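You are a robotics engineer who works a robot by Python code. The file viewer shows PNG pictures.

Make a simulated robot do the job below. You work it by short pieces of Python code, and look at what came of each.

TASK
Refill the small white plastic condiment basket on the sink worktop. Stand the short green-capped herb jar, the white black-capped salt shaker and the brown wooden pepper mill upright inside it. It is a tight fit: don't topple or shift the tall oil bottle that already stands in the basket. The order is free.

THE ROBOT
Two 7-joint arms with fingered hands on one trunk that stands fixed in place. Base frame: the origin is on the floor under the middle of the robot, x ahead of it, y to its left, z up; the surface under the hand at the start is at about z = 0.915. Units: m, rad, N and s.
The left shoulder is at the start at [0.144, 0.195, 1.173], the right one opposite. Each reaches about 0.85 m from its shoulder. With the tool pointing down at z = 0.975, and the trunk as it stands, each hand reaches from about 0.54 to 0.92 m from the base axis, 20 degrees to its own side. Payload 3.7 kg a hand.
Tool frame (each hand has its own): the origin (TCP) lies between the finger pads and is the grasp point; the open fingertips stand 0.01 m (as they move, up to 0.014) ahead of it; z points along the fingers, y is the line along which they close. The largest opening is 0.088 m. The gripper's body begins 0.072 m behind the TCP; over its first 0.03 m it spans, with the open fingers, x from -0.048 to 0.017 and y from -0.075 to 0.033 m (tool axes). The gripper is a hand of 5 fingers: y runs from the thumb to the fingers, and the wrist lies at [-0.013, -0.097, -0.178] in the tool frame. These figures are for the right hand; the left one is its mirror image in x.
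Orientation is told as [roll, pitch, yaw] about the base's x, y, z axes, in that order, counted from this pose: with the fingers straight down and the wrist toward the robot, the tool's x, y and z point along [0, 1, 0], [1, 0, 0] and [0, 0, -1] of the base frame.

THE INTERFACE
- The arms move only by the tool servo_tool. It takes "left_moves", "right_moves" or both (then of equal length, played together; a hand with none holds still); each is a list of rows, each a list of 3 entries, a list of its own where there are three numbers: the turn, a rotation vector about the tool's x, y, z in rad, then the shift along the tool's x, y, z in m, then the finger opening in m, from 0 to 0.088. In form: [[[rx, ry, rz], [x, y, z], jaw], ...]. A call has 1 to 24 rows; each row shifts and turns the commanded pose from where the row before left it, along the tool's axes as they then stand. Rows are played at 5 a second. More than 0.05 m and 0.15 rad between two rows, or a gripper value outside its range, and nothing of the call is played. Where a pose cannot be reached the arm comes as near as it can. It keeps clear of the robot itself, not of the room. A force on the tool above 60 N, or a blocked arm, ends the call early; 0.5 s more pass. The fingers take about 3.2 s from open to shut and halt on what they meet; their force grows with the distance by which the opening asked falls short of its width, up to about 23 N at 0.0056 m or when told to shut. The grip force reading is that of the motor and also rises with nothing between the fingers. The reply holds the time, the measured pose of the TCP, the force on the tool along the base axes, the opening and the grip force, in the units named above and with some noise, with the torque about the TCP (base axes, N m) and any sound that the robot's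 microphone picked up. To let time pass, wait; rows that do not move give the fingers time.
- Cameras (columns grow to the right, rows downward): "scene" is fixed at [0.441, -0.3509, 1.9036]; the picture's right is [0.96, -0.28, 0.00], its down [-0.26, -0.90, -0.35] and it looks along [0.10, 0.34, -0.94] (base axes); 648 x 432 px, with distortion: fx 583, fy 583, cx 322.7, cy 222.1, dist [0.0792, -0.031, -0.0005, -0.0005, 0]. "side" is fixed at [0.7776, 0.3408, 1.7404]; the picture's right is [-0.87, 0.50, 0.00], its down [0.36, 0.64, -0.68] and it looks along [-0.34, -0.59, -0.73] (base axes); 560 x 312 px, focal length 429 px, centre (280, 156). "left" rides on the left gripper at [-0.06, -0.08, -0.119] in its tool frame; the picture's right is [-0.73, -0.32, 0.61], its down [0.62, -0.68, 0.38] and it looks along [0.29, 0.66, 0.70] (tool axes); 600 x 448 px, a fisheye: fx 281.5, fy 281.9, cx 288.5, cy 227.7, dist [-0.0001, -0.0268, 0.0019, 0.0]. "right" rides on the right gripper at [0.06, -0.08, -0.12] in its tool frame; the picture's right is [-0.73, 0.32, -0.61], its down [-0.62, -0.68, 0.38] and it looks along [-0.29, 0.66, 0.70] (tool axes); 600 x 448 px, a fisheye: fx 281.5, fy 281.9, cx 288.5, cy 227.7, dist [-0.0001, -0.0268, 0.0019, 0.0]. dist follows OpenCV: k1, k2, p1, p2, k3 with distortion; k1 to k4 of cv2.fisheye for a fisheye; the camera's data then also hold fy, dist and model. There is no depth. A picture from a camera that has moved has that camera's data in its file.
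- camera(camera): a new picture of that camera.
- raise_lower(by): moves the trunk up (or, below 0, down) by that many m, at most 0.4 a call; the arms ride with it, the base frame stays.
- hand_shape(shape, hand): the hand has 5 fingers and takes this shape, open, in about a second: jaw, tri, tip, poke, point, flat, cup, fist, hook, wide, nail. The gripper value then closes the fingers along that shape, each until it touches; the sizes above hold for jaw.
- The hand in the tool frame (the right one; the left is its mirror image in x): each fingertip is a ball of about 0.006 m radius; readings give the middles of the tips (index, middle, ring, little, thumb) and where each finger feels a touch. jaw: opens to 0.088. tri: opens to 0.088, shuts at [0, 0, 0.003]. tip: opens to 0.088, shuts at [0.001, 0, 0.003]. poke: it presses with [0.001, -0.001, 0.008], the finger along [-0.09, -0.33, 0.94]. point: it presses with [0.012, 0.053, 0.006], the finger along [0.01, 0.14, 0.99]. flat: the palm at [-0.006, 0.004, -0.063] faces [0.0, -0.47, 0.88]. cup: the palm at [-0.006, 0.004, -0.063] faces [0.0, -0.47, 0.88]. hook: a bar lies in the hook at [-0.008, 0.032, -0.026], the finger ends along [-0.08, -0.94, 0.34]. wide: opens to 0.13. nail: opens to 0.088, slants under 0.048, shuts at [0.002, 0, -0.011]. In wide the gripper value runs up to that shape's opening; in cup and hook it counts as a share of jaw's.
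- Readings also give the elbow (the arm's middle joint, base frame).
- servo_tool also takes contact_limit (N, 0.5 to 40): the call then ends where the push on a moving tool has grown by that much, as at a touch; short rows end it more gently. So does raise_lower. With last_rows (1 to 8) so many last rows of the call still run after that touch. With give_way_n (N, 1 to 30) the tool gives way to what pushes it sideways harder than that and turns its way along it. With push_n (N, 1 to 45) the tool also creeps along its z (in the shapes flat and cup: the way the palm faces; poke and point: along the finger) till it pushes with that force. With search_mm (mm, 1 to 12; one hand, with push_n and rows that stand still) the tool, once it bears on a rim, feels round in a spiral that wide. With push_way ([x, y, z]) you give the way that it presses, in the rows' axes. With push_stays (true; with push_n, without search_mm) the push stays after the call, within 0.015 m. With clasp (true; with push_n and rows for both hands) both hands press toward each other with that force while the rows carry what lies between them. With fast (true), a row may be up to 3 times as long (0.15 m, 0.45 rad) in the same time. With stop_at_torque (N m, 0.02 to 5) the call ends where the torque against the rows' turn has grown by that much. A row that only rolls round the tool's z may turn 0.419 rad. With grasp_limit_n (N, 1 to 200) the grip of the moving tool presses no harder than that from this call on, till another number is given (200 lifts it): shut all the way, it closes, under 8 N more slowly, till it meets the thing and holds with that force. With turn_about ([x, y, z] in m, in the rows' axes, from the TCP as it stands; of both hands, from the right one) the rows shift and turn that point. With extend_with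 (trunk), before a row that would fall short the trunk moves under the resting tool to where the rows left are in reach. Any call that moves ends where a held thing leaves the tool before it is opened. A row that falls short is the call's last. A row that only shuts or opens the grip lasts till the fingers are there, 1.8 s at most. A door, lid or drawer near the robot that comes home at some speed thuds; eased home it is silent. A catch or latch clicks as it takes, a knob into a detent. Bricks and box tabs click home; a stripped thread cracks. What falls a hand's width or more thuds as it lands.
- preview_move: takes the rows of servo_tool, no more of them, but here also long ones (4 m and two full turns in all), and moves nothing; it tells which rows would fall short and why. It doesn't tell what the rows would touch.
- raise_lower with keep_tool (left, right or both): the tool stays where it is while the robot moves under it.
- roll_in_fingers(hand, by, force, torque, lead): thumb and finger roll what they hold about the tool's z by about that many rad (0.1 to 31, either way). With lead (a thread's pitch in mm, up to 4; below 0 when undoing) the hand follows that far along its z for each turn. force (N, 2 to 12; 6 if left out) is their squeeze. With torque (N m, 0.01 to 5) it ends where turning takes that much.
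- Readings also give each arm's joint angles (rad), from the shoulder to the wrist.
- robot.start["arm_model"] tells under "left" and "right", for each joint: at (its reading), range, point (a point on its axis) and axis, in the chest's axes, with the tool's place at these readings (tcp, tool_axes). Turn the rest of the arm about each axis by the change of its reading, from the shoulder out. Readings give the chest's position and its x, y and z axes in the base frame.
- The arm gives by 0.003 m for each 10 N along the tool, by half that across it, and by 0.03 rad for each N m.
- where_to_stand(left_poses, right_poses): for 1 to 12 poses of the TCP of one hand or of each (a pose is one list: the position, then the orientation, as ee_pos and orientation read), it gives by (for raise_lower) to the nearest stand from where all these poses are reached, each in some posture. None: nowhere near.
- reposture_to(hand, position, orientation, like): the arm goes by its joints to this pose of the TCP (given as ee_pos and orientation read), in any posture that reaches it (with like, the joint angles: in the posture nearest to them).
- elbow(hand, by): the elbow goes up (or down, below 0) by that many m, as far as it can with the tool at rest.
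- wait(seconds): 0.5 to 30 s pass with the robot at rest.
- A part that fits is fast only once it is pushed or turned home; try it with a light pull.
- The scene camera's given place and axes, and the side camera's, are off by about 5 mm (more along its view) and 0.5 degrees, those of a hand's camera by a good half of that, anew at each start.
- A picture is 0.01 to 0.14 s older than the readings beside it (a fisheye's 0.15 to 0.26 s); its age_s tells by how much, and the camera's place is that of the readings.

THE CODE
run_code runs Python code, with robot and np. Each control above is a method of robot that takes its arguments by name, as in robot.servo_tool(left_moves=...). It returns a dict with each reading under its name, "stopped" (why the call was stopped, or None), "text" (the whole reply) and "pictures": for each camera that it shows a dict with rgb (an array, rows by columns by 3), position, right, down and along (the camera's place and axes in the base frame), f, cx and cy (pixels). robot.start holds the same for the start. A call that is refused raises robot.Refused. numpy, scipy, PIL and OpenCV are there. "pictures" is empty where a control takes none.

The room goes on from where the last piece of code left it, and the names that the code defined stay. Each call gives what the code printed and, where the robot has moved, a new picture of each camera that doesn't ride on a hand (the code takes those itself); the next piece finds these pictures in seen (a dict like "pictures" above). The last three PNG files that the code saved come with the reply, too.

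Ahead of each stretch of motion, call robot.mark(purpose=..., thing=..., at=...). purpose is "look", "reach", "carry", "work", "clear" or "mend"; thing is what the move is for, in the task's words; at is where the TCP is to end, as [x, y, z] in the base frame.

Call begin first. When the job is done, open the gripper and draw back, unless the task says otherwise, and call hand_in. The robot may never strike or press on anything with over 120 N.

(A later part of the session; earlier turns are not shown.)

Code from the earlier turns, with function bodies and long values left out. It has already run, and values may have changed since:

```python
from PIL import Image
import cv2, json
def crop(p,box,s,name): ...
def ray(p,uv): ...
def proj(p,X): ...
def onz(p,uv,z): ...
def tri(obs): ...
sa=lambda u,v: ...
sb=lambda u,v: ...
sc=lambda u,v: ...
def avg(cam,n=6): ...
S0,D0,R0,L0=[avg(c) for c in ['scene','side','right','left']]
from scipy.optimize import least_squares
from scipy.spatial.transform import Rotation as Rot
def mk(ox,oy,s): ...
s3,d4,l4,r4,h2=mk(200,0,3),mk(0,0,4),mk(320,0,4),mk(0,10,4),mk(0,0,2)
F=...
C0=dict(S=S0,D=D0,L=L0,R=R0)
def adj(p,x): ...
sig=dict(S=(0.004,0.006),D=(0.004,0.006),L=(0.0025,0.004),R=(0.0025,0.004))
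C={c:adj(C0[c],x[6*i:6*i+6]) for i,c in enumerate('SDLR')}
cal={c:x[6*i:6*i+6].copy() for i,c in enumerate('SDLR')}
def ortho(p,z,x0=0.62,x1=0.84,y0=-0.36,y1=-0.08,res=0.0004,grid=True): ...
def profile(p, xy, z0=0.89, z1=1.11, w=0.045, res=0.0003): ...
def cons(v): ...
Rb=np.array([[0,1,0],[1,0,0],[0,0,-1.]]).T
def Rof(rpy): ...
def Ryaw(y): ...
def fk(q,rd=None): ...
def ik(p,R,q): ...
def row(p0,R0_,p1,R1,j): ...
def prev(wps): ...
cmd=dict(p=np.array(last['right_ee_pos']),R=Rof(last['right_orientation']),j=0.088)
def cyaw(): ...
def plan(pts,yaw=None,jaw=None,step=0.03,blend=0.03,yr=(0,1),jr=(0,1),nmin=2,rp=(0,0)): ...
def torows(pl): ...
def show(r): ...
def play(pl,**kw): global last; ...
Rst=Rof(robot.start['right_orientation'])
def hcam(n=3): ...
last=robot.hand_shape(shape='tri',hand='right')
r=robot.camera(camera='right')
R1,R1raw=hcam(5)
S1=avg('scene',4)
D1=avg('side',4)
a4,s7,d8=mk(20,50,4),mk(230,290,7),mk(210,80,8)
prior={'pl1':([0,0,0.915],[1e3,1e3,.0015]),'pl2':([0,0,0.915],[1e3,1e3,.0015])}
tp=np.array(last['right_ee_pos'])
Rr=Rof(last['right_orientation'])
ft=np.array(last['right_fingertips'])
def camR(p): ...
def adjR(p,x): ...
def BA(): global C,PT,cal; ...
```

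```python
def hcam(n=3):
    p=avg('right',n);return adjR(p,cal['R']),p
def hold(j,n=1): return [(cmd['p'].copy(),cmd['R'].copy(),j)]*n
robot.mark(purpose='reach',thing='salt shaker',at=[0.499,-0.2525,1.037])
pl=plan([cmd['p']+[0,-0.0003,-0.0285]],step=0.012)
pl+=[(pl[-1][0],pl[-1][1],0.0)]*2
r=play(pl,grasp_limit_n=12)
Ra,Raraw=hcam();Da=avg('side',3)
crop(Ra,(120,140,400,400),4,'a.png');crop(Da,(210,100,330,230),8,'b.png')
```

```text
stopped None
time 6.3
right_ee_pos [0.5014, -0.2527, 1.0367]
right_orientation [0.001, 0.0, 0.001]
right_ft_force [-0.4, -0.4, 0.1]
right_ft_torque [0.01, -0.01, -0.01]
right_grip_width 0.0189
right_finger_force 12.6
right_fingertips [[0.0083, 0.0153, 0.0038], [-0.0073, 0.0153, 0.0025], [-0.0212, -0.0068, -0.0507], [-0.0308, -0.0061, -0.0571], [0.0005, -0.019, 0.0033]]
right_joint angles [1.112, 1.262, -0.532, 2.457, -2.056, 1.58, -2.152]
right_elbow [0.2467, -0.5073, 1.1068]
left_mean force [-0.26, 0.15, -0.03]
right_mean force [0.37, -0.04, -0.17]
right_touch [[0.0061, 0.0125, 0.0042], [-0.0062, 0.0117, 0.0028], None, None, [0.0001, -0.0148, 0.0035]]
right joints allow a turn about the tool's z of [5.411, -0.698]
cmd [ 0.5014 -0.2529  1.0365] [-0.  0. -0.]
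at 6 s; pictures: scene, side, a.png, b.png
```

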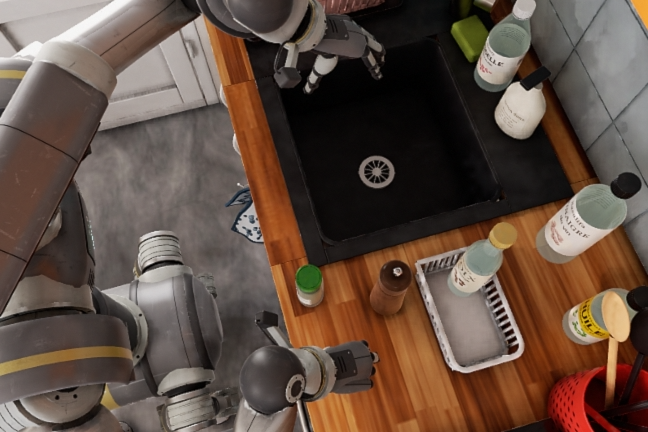

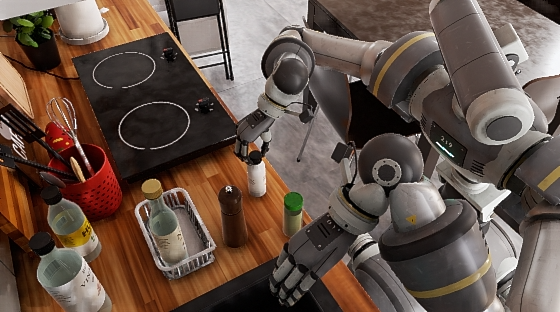

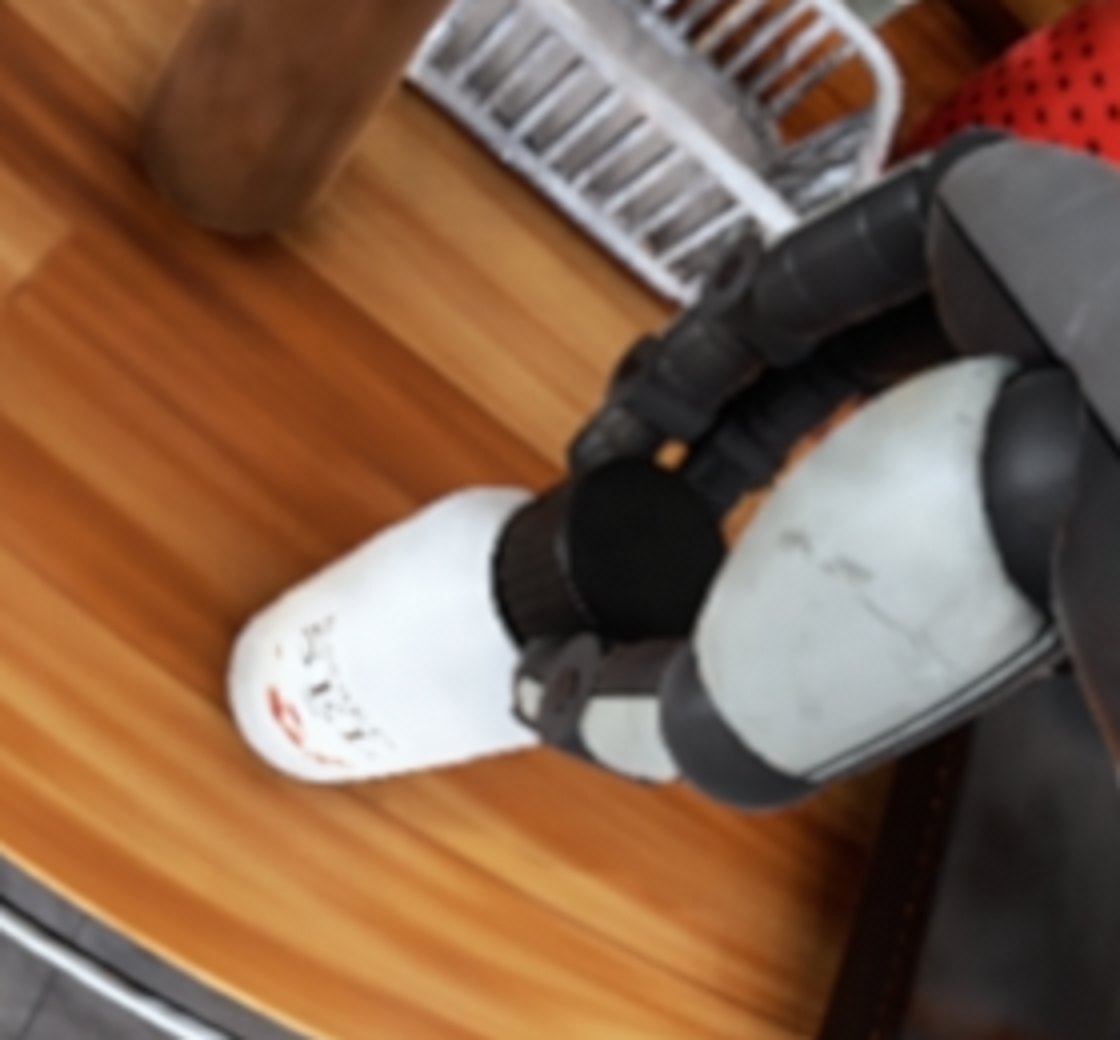

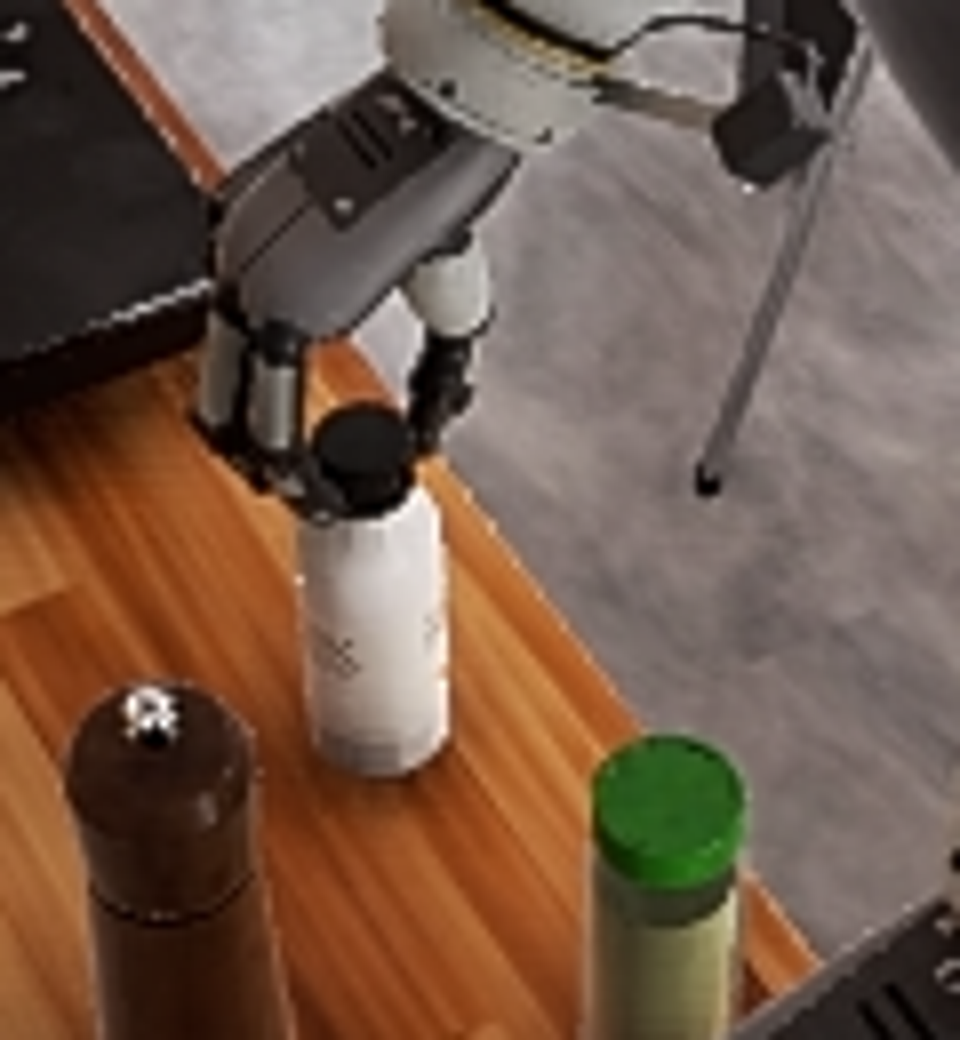

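```python
Image.fromarray(np.hstack([ortho(C[c],0.9745,x0=.64,x1=.80,y0=-.33,y1=-.10) for c in 'SDRL'])).save('a.png')
Image.fromarray(np.hstack([ortho(C[c],0.919,x0=.64,x1=.80,y0=-.33,y1=-.10) for c in 'SDRL'])).save('b.png')
Image.fromarray(np.hstack([profile(C[c],PT['oil'][:2],z1=1.2,res=0.0004) for c in 'SDRL'])).save('c.png')
pl=plan([[0.5014,-0.2529,1.118],[0.66,-0.245,1.118],[0.697,-0.204,1.112]],yaw=-0.55,step=0.03,blend=0.05,yr=(0.15,0.9))
print(len(pl),robot.preview_move(right_moves=torows(pl)+[[[0,0,0],[0,0,0.075],0]])['text'])
```

```text
13 every row is in reach
right fingertips at the last pose, as now bent (base frame): [[0.713, -0.205, 1.032], [0.705, -0.218, 1.033], [0.68, -0.219, 1.087], [0.675, -0.227, 1.093], [0.68, -0.194, 1.033]]
at 6 s; pictures: scene, side, a.png, b.png, c.png
```

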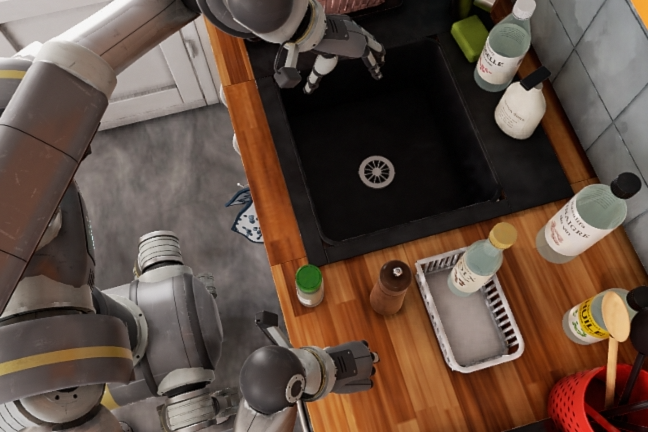

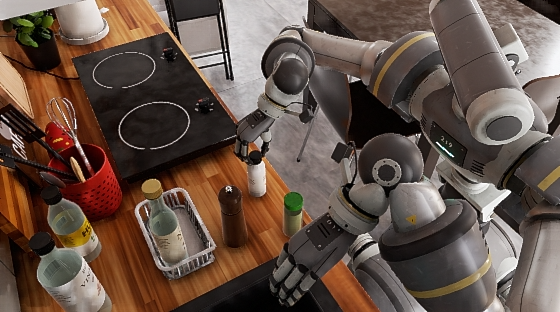

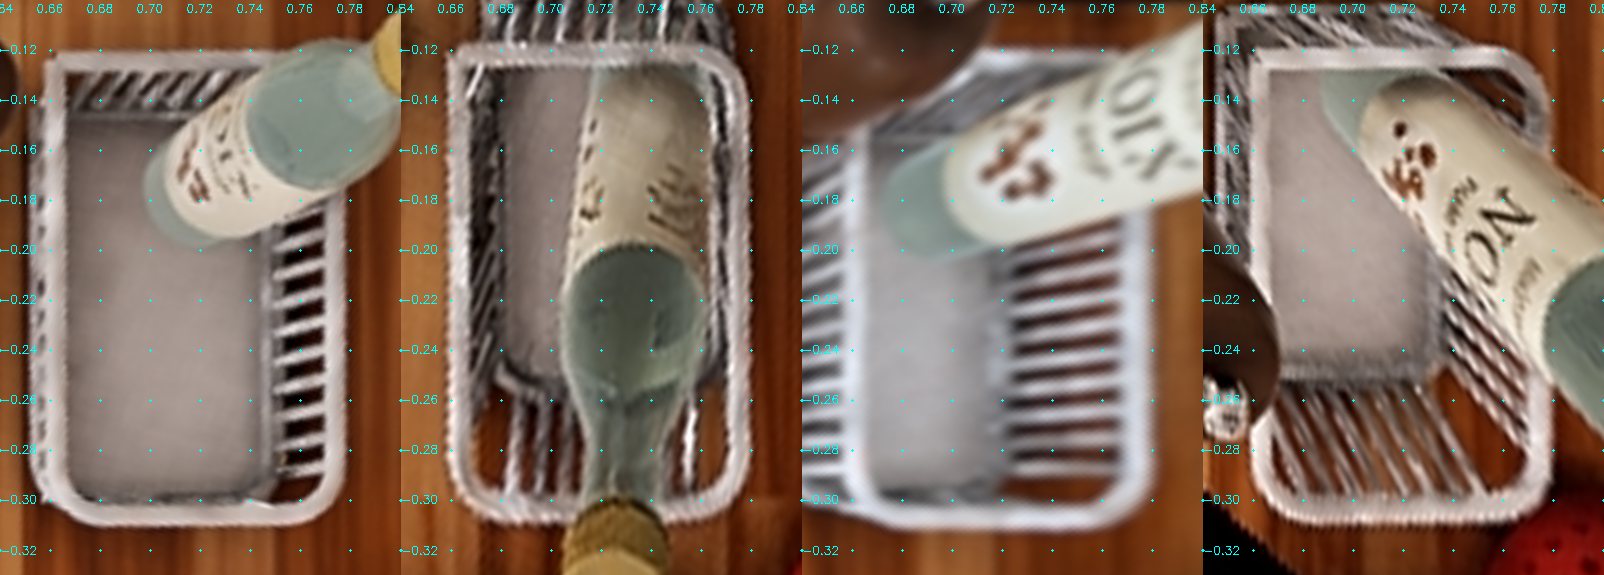

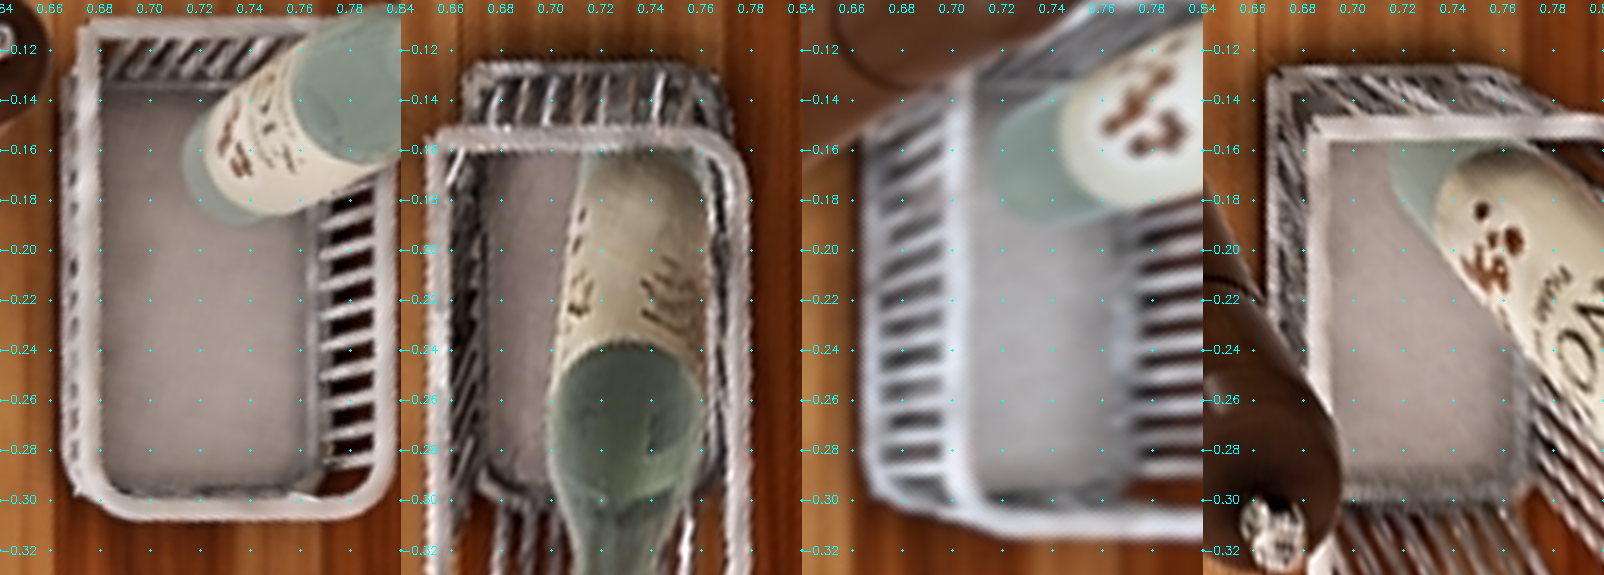

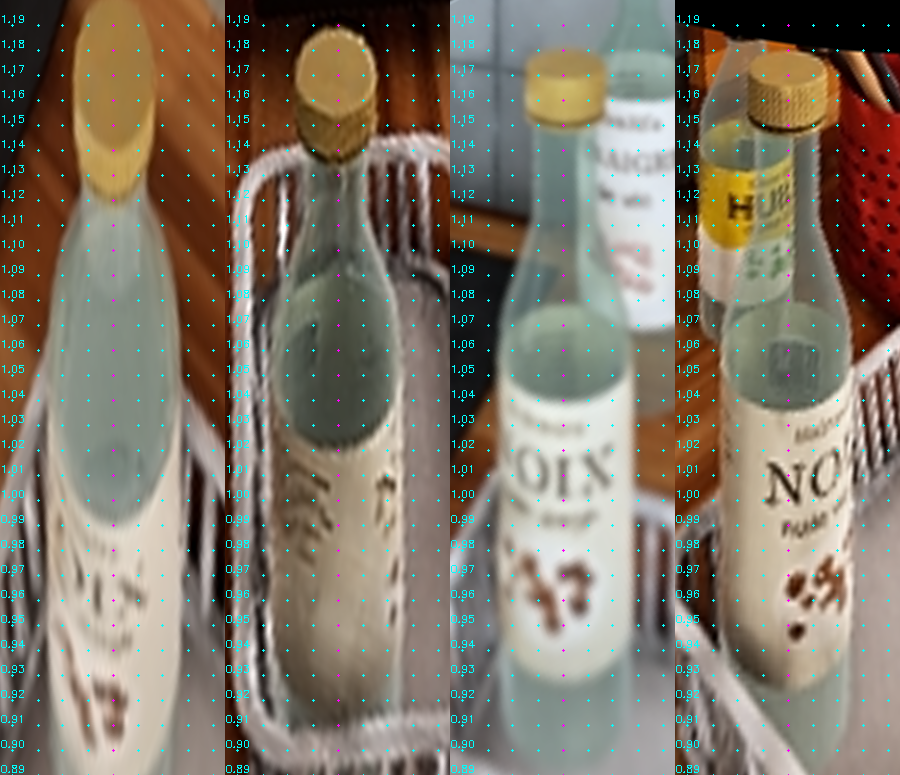

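```python
robot.mark(purpose='carry',thing='salt shaker',at=[0.6985,-0.202,1.04])
pl=plan([[0.5014,-0.2529,1.118],[0.66,-0.245,1.118],[0.697,-0.204,1.112]],yaw=-0.55,step=0.025,blend=0.05,yr=(0.15,0.9))
r=play(pl+[pl[-1]]*2)
def look():
    global Ra,Raraw,Da,Sa,La
    Ra,Raraw=hcam();Da=adj(avg('side',3),cal['D']);Sa=adj(avg('scene',3),cal['S']);La=adj(avg('left',3),cal['L'])
def circ(c,r,n=60):
    t=np.linspace(0,2*np.pi,n);return np.array(c)+np.c_[r*np.cos(t),r*np.sin(t),0*t]
def rrect(x0,x1,y0,y1,z,n=30):
    t=np.linspace(0,1,n)[:,None];c=np.array([[x0,y0,z],[x1,y0,z],[x1,y1,z],[x0,y1,z],[x0,y0,z]])
    return np.vstack([c[i]+(c[i+1]-c[i])*t for i in range(4)])
def view(p,center,half,s,curves=()):
    u,v=proj(p,center)[0];box=(int(u-half),int(v-half),int(u-half)+2*half,int(v-half)+2*half)
    im=Image.fromarray(p['rgb']).crop(box);im=np.array(im.resize((im.width*s,im.height*s),Image.BICUBIC))
    cols=[(0,255,255),(255,0,255),(0,255,0),(255,0,0),(0,0,255),(255,255,0)]
    for i,c in enumerate(curves):
        for q in (proj(p,c)-box[:2]+.5)*s-.5: cv2.circle(im,(int(round(q[0])),int(round(q[1]))),1,cols[i%6],-1)
    print('box',box,s);return im
def sv(im,n): Image.fromarray(im).save(n)
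look()
tp=np.array(last['right_ee_pos'])
cv=[circ(tp+[0,0,-0.1217],.0225),circ(tp+[0,0,-0.045],.0225),rrect(.6665,.770,-.302,-.127,.9745),rrect(.674,.763,-.294,-.135,.919),circ([*PT['oil'][:2],.922],.0265)]
sv(view(Ra,[.71,-.21,1.0],140,4,cv),'a.png');sv(np.hstack([view(Da,[.71,-.21,1.0],65,6,cv),view(La,[.71,-.21,1.0],78,5,cv)]),'b.png');sv(view(Sa,[.71,-.21,1.0],90,5,cv),'c.png')
```

```text
stopped None
time 10.2
right_ee_pos [0.6949, -0.2046, 1.1122]
right_orientation [-0.002, -0.003, -0.548]
right_ft_force [0.5, 0.3, -2.1]
right_ft_torque [0.01, -0.02, 0.06]
right_grip_width 0.019
right_finger_force 12.1
right_fingertips [[0.0072, 0.0142, 0.0026], [-0.0077, 0.0137, 0.0024], [-0.0218, -0.0044, -0.0546], [-0.0298, -0.0046, -0.0588], [0.0011, -0.0196, 0.0024]]
right_joint angles [1.915, 0.696, -1.239, 1.66, -2.196, 1.813, -1.82]
right_elbow [0.4198, -0.3878, 1.1887]
left_mean force [0.03, -0.18, -0.26]
right_mean force [0.03, 0.11, -1.64]
right_touch [[0.0058, 0.0122, 0.0031], [-0.0067, 0.0107, 0.0031], None, None, [0.0008, -0.0155, 0.003]]
right joints allow a turn about the tool's z of [1.745, -1.047]
cmd [ 0.697 -0.204  1.112] [ 0.    0.   -0.55]
box (67, 152, 347, 432) 4
box (109, 152, 239, 282) 6
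box (435, 28, 591, 184) 5
box (376, 210, 556, 390) 5
at 10 s; pictures: scene, side, a.png, b.png, c.png
```

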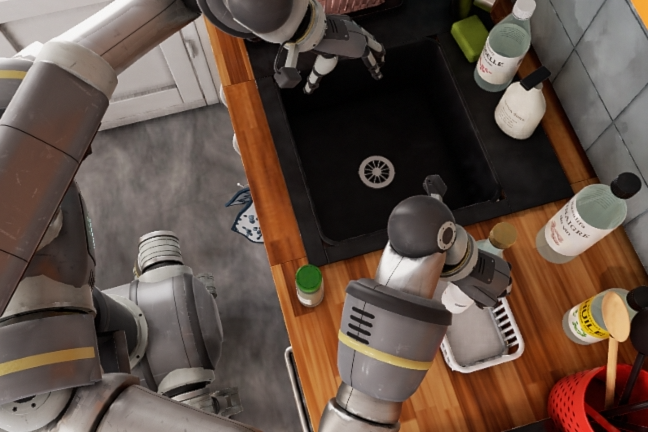

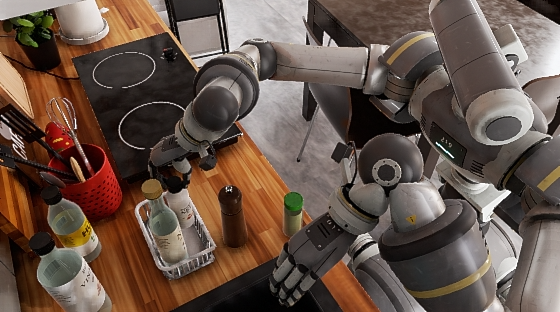

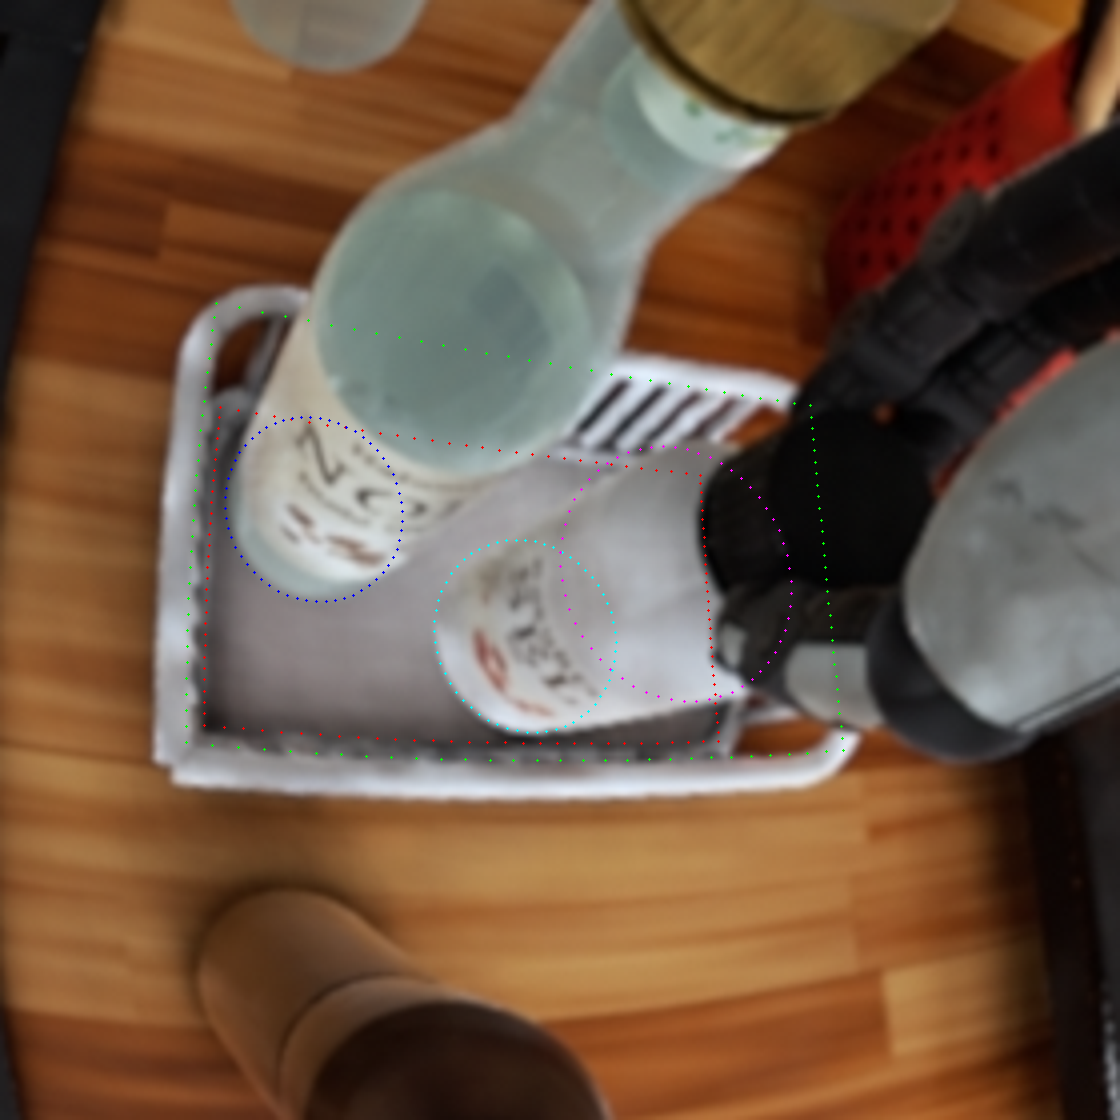

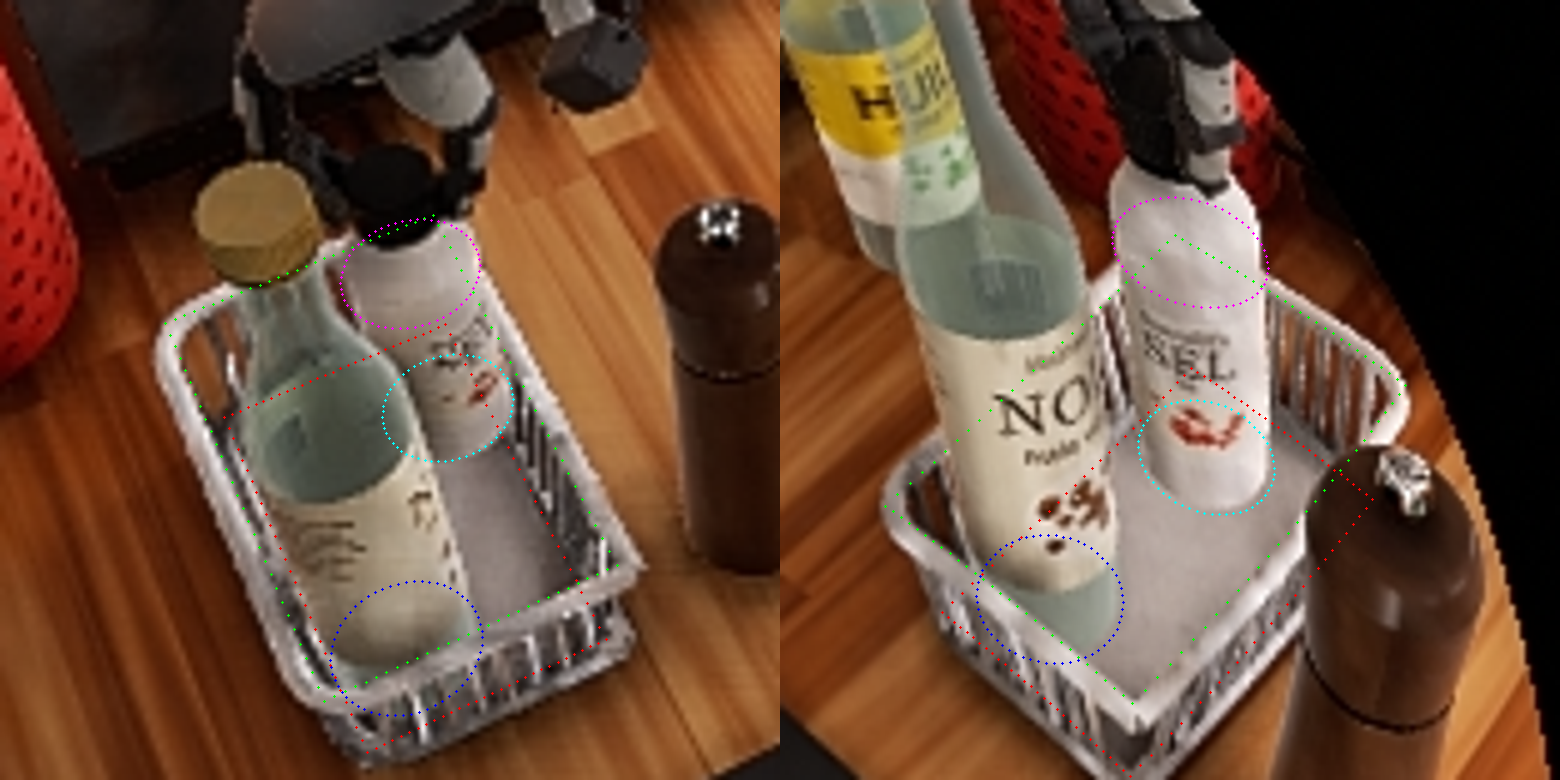

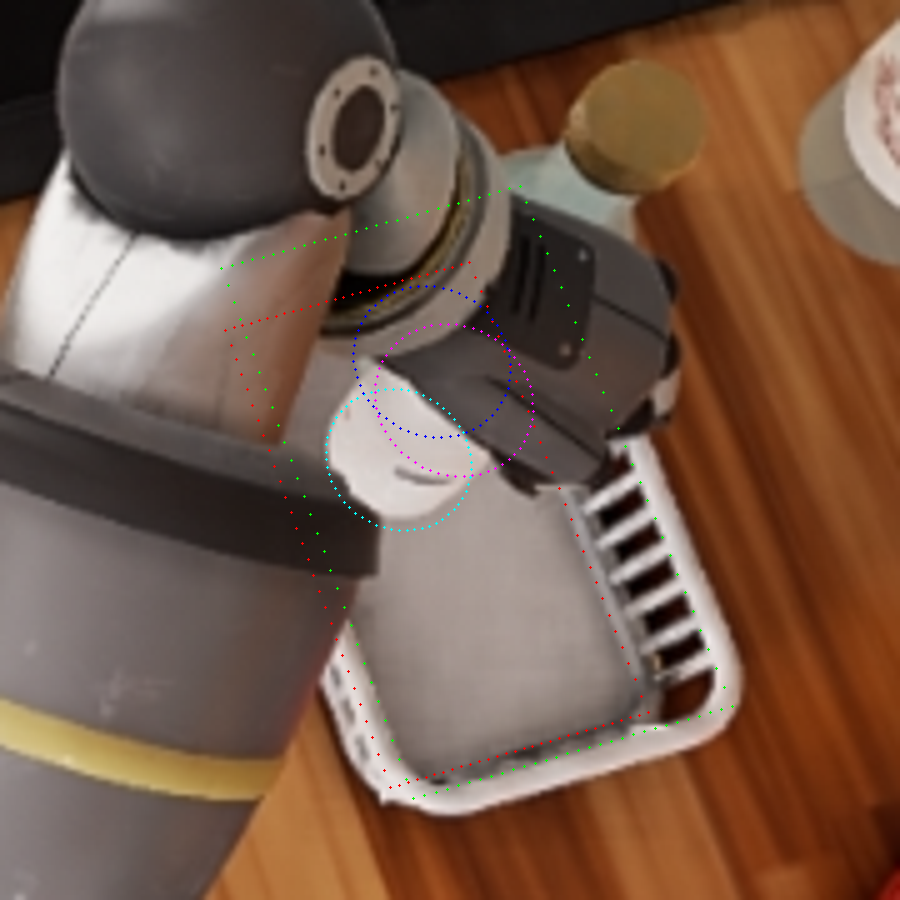

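```python
def descend(xy,zfast,zend,fine=0.0015,coarse=0.01):
    p0=cmd['p'];n=int(np.ceil((p0[2]-zfast)/coarse));pl=[]
    for i in range(1,n+1):
        f=min(1,i/2);pl.append((np.r_[p0[:2]+(np.array(xy)-p0[:2])*f,p0[2]+(zfast-p0[2])*i/n],cmd['R'],cmd['j']))
    for z in np.arange(zfast-fine,zend-1e-6,-fine): pl.append((np.r_[xy,z],cmd['R'],cmd['j']))
    return pl
r=play(descend([0.6985,-0.2025],1.047,1.036),contact_limit=2.0)
print(r['text'][:300])
look()
def ov(h,rr,extra=[]):
    tp=np.array(last['right_ee_pos'])
    cv=[circ(tp+[0,0,-h],rr),circ(tp+[0,0,-0.045],rr),rrect(.6665,.770,-.302,-.127,.9745),rrect(.674,.763,-.294,-.135,.919),circ([*PT['oil'][:2],.922],.0265),circ(PT['oil'],.016)]+extra
    c=[.715,-.22,1.0]
    sv(view(Ra,c,140,4,cv),'a.png');sv(np.hstack([view(Da,c,65,6,cv),view(La,c,78,5,cv)]),'b.png');sv(view(Sa,c,90,5,cv),'c.png')
ov(.1217,.0225)
```

```text
stopped stopped in row 13 (right hand): the force on the tool changed by as much as was asked; the commanded pose now lies on the row's line, as far along as the tool got
time 14.4
right_ee_pos [0.6986, -0.2035, 1.0402]
right_orientation [-0.002, -0.001, -0.548]
right_ft_force [-0.4, 0.6, -0.8]
right_ft_torque [-0.01, -0.03, -0.01]
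right_grip_width 0.019
right_finger_force 12.2
right_fingertips [[0.0072, 0.0142, 0.0026], [-0.0077, 0.0137, 0.0024], [-0.0218, -0.0044, -0.0546], [-0.0298, -0.0046, -0.0588], [0.0011, -0.0196, 0.0024]]
right_joint angles [1.798, 0.721, -1.293, 1.705, -2.272, 1.714, -1.749]
right_elbow [0.4141, -0.3933, 1.1521]
right_touch [[0.0057, 0.012, 0.003], [-0.0057, 0.0105, 0.0032], None, None, [0.0004, -0.0162, 0.0027]]
right joints allow a turn about the tool's z of [1.92, -1.047]
stopped in row 13 (right hand) the force on the tool changed by as much as was asked; the commanded pose now lies on the row's line, as far along as the tool got
cmd [ 0.6986 -0.2035  1.0402] [-0.002 -0.001 -0.548]
time: 14.4
left_ee_pos: [0.5996, 0.1049, 1.194]
left_orientation: [0.0, -0.001, 0.0]
left_ft_force: [-0.6, -0.4, 0.7]
left_ft_torque: [0.0, 0.03, 0.01]
left_grip_width: 0.0875
left_finger_force: 0.0
left_shape: jaw
left_fingertips: [[-0.0054, 0.0485, 0.0022], [0.0092, 0.0497, 0.0024], [0.023, 0.0496
box (116, 130, 396, 410) 4
box (105, 150, 235, 280) 6
box (436, 23, 592, 179) 5
box (382, 215, 562, 395) 5
at 14 s; pictures: scene, side, a.png, b.png, c.png
```

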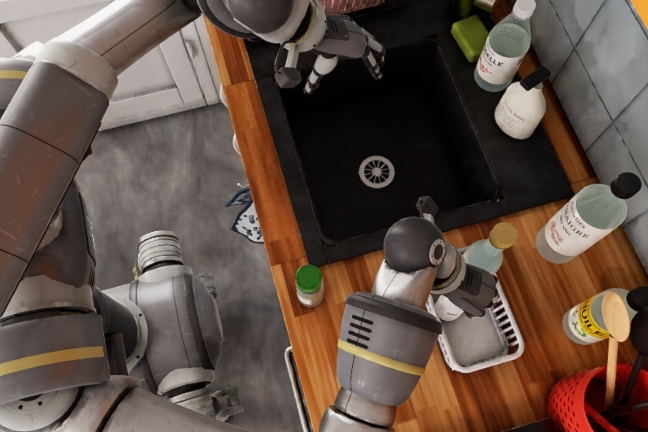

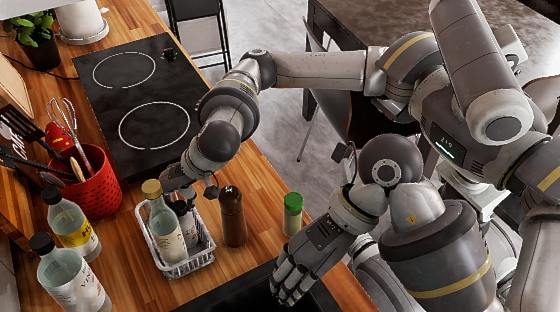

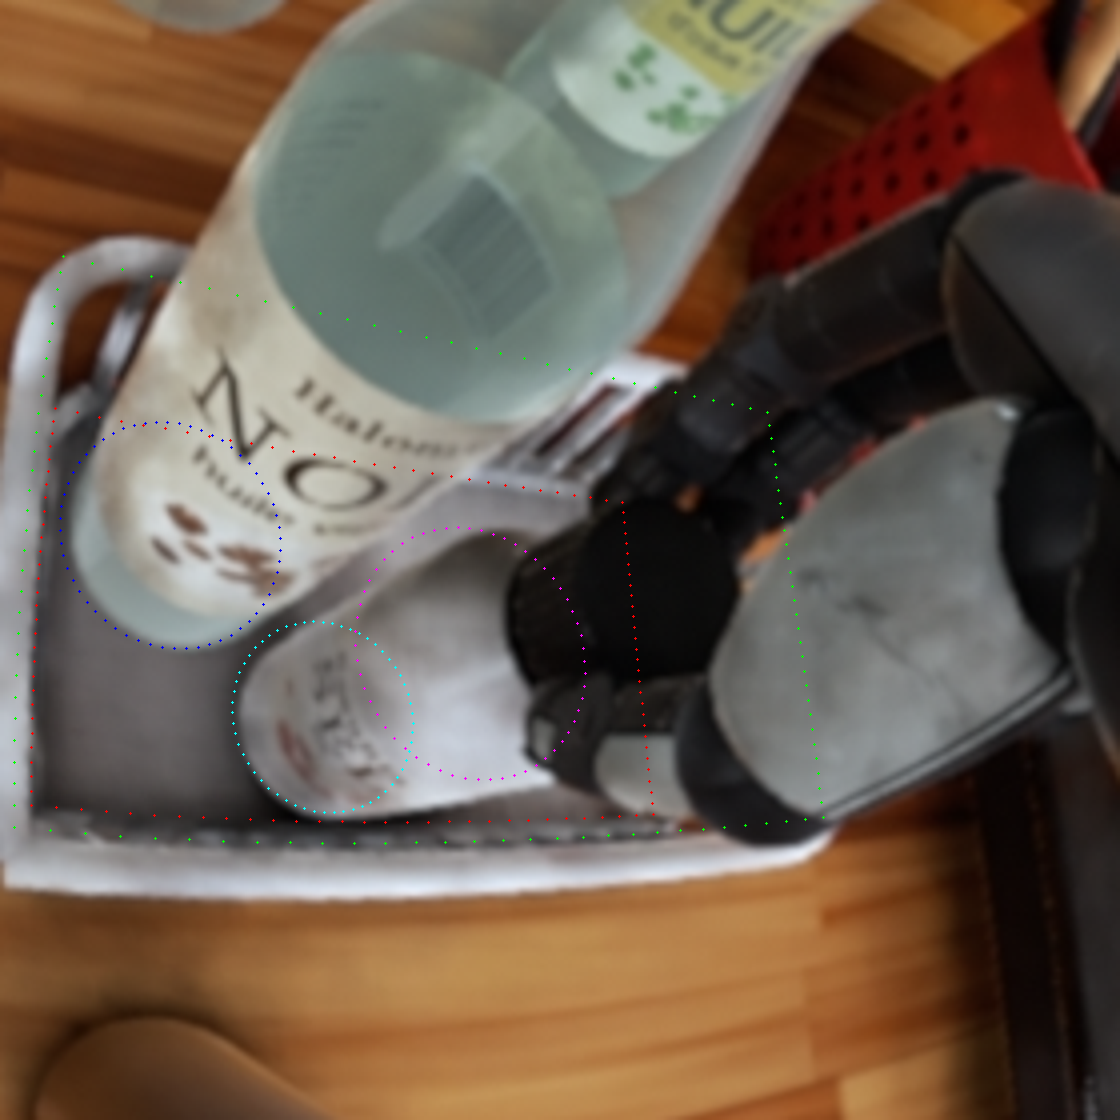

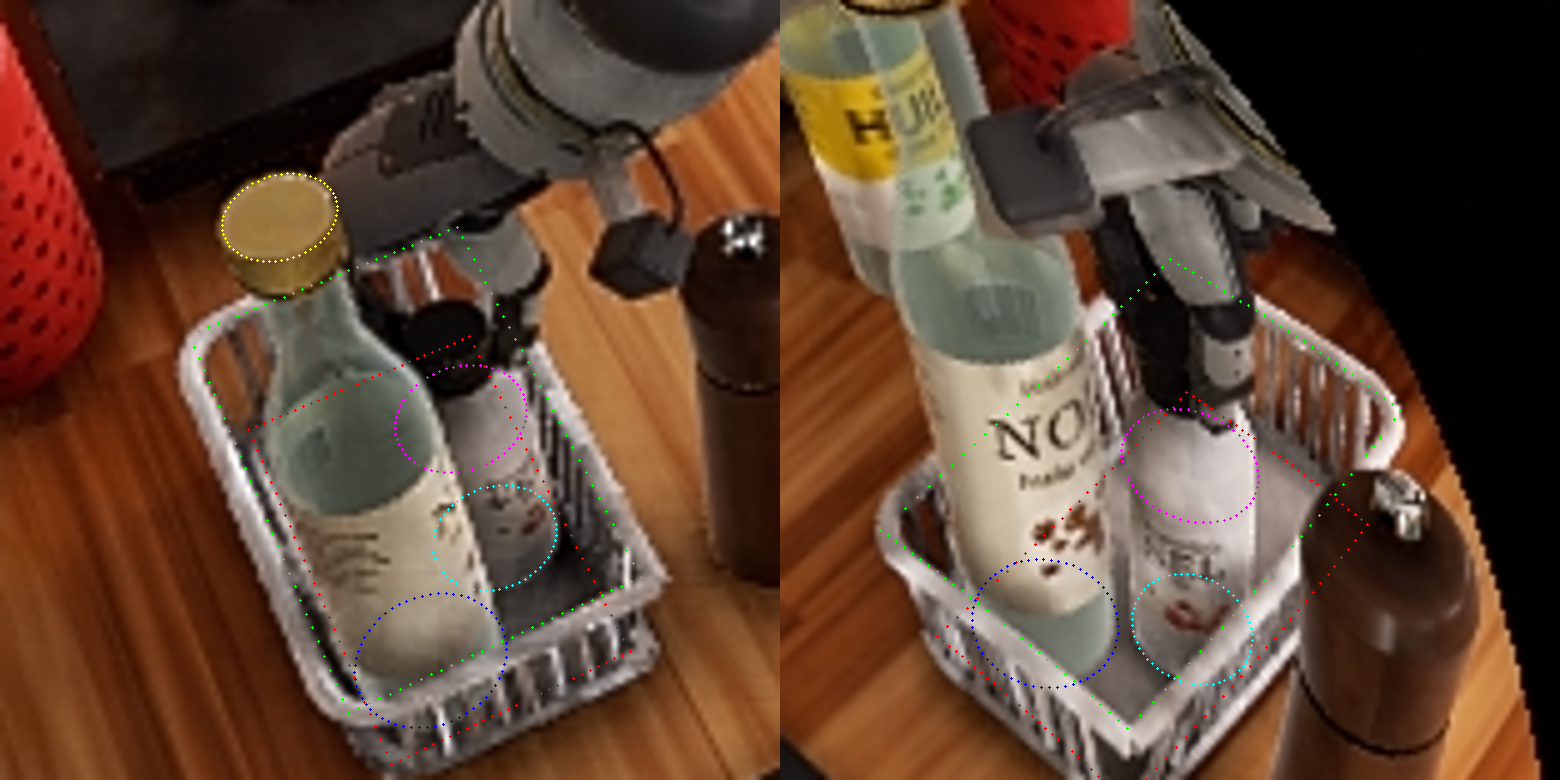

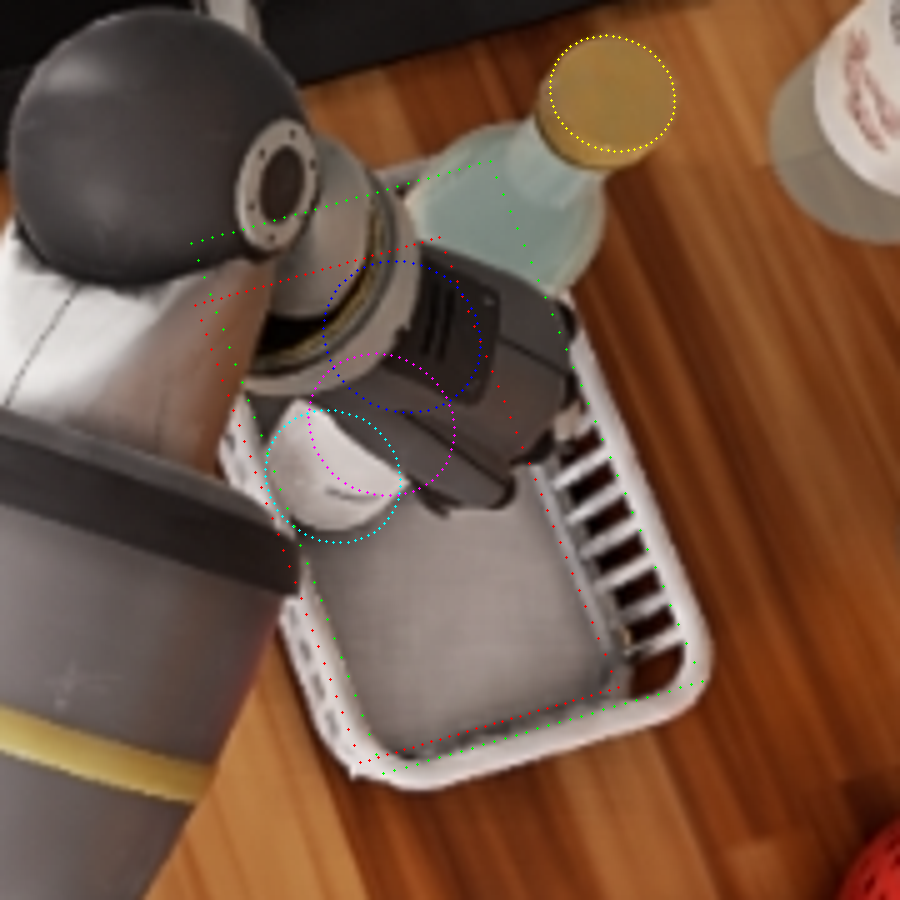

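```python
for y in [-0.55,-0.4,0,0.25,0.4]:
  for y2 in [0.25,0.35]:
    print(y,y2,prev([[.6986,-.2035,1.13,-.55],[.6,-.163,1.13,(-.55+y)/2],[.51,-.125,1.125,y],[.482,-.113,1.06,y],[.482,-.113,1.02,y],[.482,-.113,1.05,y],[.55,-.235,1.10,(y+y2)/2],[.72,-.27,1.105,y2],[.739,-.226,1.10,y2],[.739,-.226,1.02,y2]]).split('right fingertips')[0])
q=np.array(last['right_joint angles'])
for y in [-0.55,-0.4,0,.25]:
    for z in [1.12,1.02]:
        q1,e=ik(np.array([.482,-.113,z]),Ryaw(y),q);print(y,z,q1,e)
Image.fromarray(np.hstack([profile(C[c],PT['herb'][:2],z1=1.07) for c in ['D','R','R1']])).save('a.png')
Image.fromarray(np.hstack([profile(C[c],PT['pep'][:2]) for c in ['D','R','R1','L']])).save('b.png')
```

```text
-0.55 0.25 every row is in reach

-0.55 0.35 every row is in reach

-0.4 0.25 every row is in reach

-0.4 0.35 every row is in reach

0 0.25 right hand would fall short: row 5 (row 5: joint 4 at its end (1 is at the shoulder); short by 0.02 m and 0.0 rad; another posture of the arm reaches the last pose; with extend_with the robot looks for a place from which the rows are in reach)

0 0.35 right hand would fall short: row 5 (row 5: joint 4 at its end (1 is at the shoulder); short by 0.02 m and 0.0 rad; another posture of the arm reaches the last pose; with extend_with the robot looks for a place from which the rows are in reach)

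0.25 0.25 right hand would fall short: row 5 (row 5: joint 4 at its end (1 is at the shoulder); short by 0.021 m and 0.0 rad; another posture of the arm reaches the last pose; with extend_with the robot looks for a place from which the rows are in reach)

0.25 0.35 right hand would fall short: row 5 (row 5: joint 4 at its end (1 is at the shoulder); short by 0.021 m and 0.0 rad; another posture of the arm reaches the last pose; with extend_with the robot looks for a place from which the rows are in reach)

0.4 0.25 every row is in reach

0.4 0.35 every row is in reach

-0.55 1.12 [ 2.2729  0.6763 -1.4735  2.3453 -1.6686  1.9771 -1.0231] 0.0008885328984185796
-0.55 1.02 [ 1.9943  0.675  -1.5631  2.4368 -1.9742  1.9771 -0.933 ] 0.0009925221340736227
-0.4 1.12 [ 2.174   0.7142 -1.3614  2.3784 -1.7382  1.9771 -1.1896] 0.0007666986372479838
-0.4 1.02 [ 1.8784  0.721  -1.4446  2.4724 -2.0688  1.9771 -1.1333] 0.0007913593044931523
0 1.12 [ 1.9486  0.8066 -1.1062  2.4286 -1.8315  1.875  -1.655 ] 0.000402942876746743
0 1.02 [ 1.8009  0.8519 -1.3492  2.4833 -2.1258  1.7247 -1.6084] 1.0786699197854523
0.25 1.12 [ 1.9085  0.888  -1.0634  2.4271 -1.7968  1.7051 -1.9325] 0.0003941762832309564
0.25 1.02 [ 1.8079  0.9522 -1.3547  2.4833 -2.087   1.5062 -1.8822] 1.0395722261360536
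at 14 s; pictures: scene, side, a.png, b.png
```

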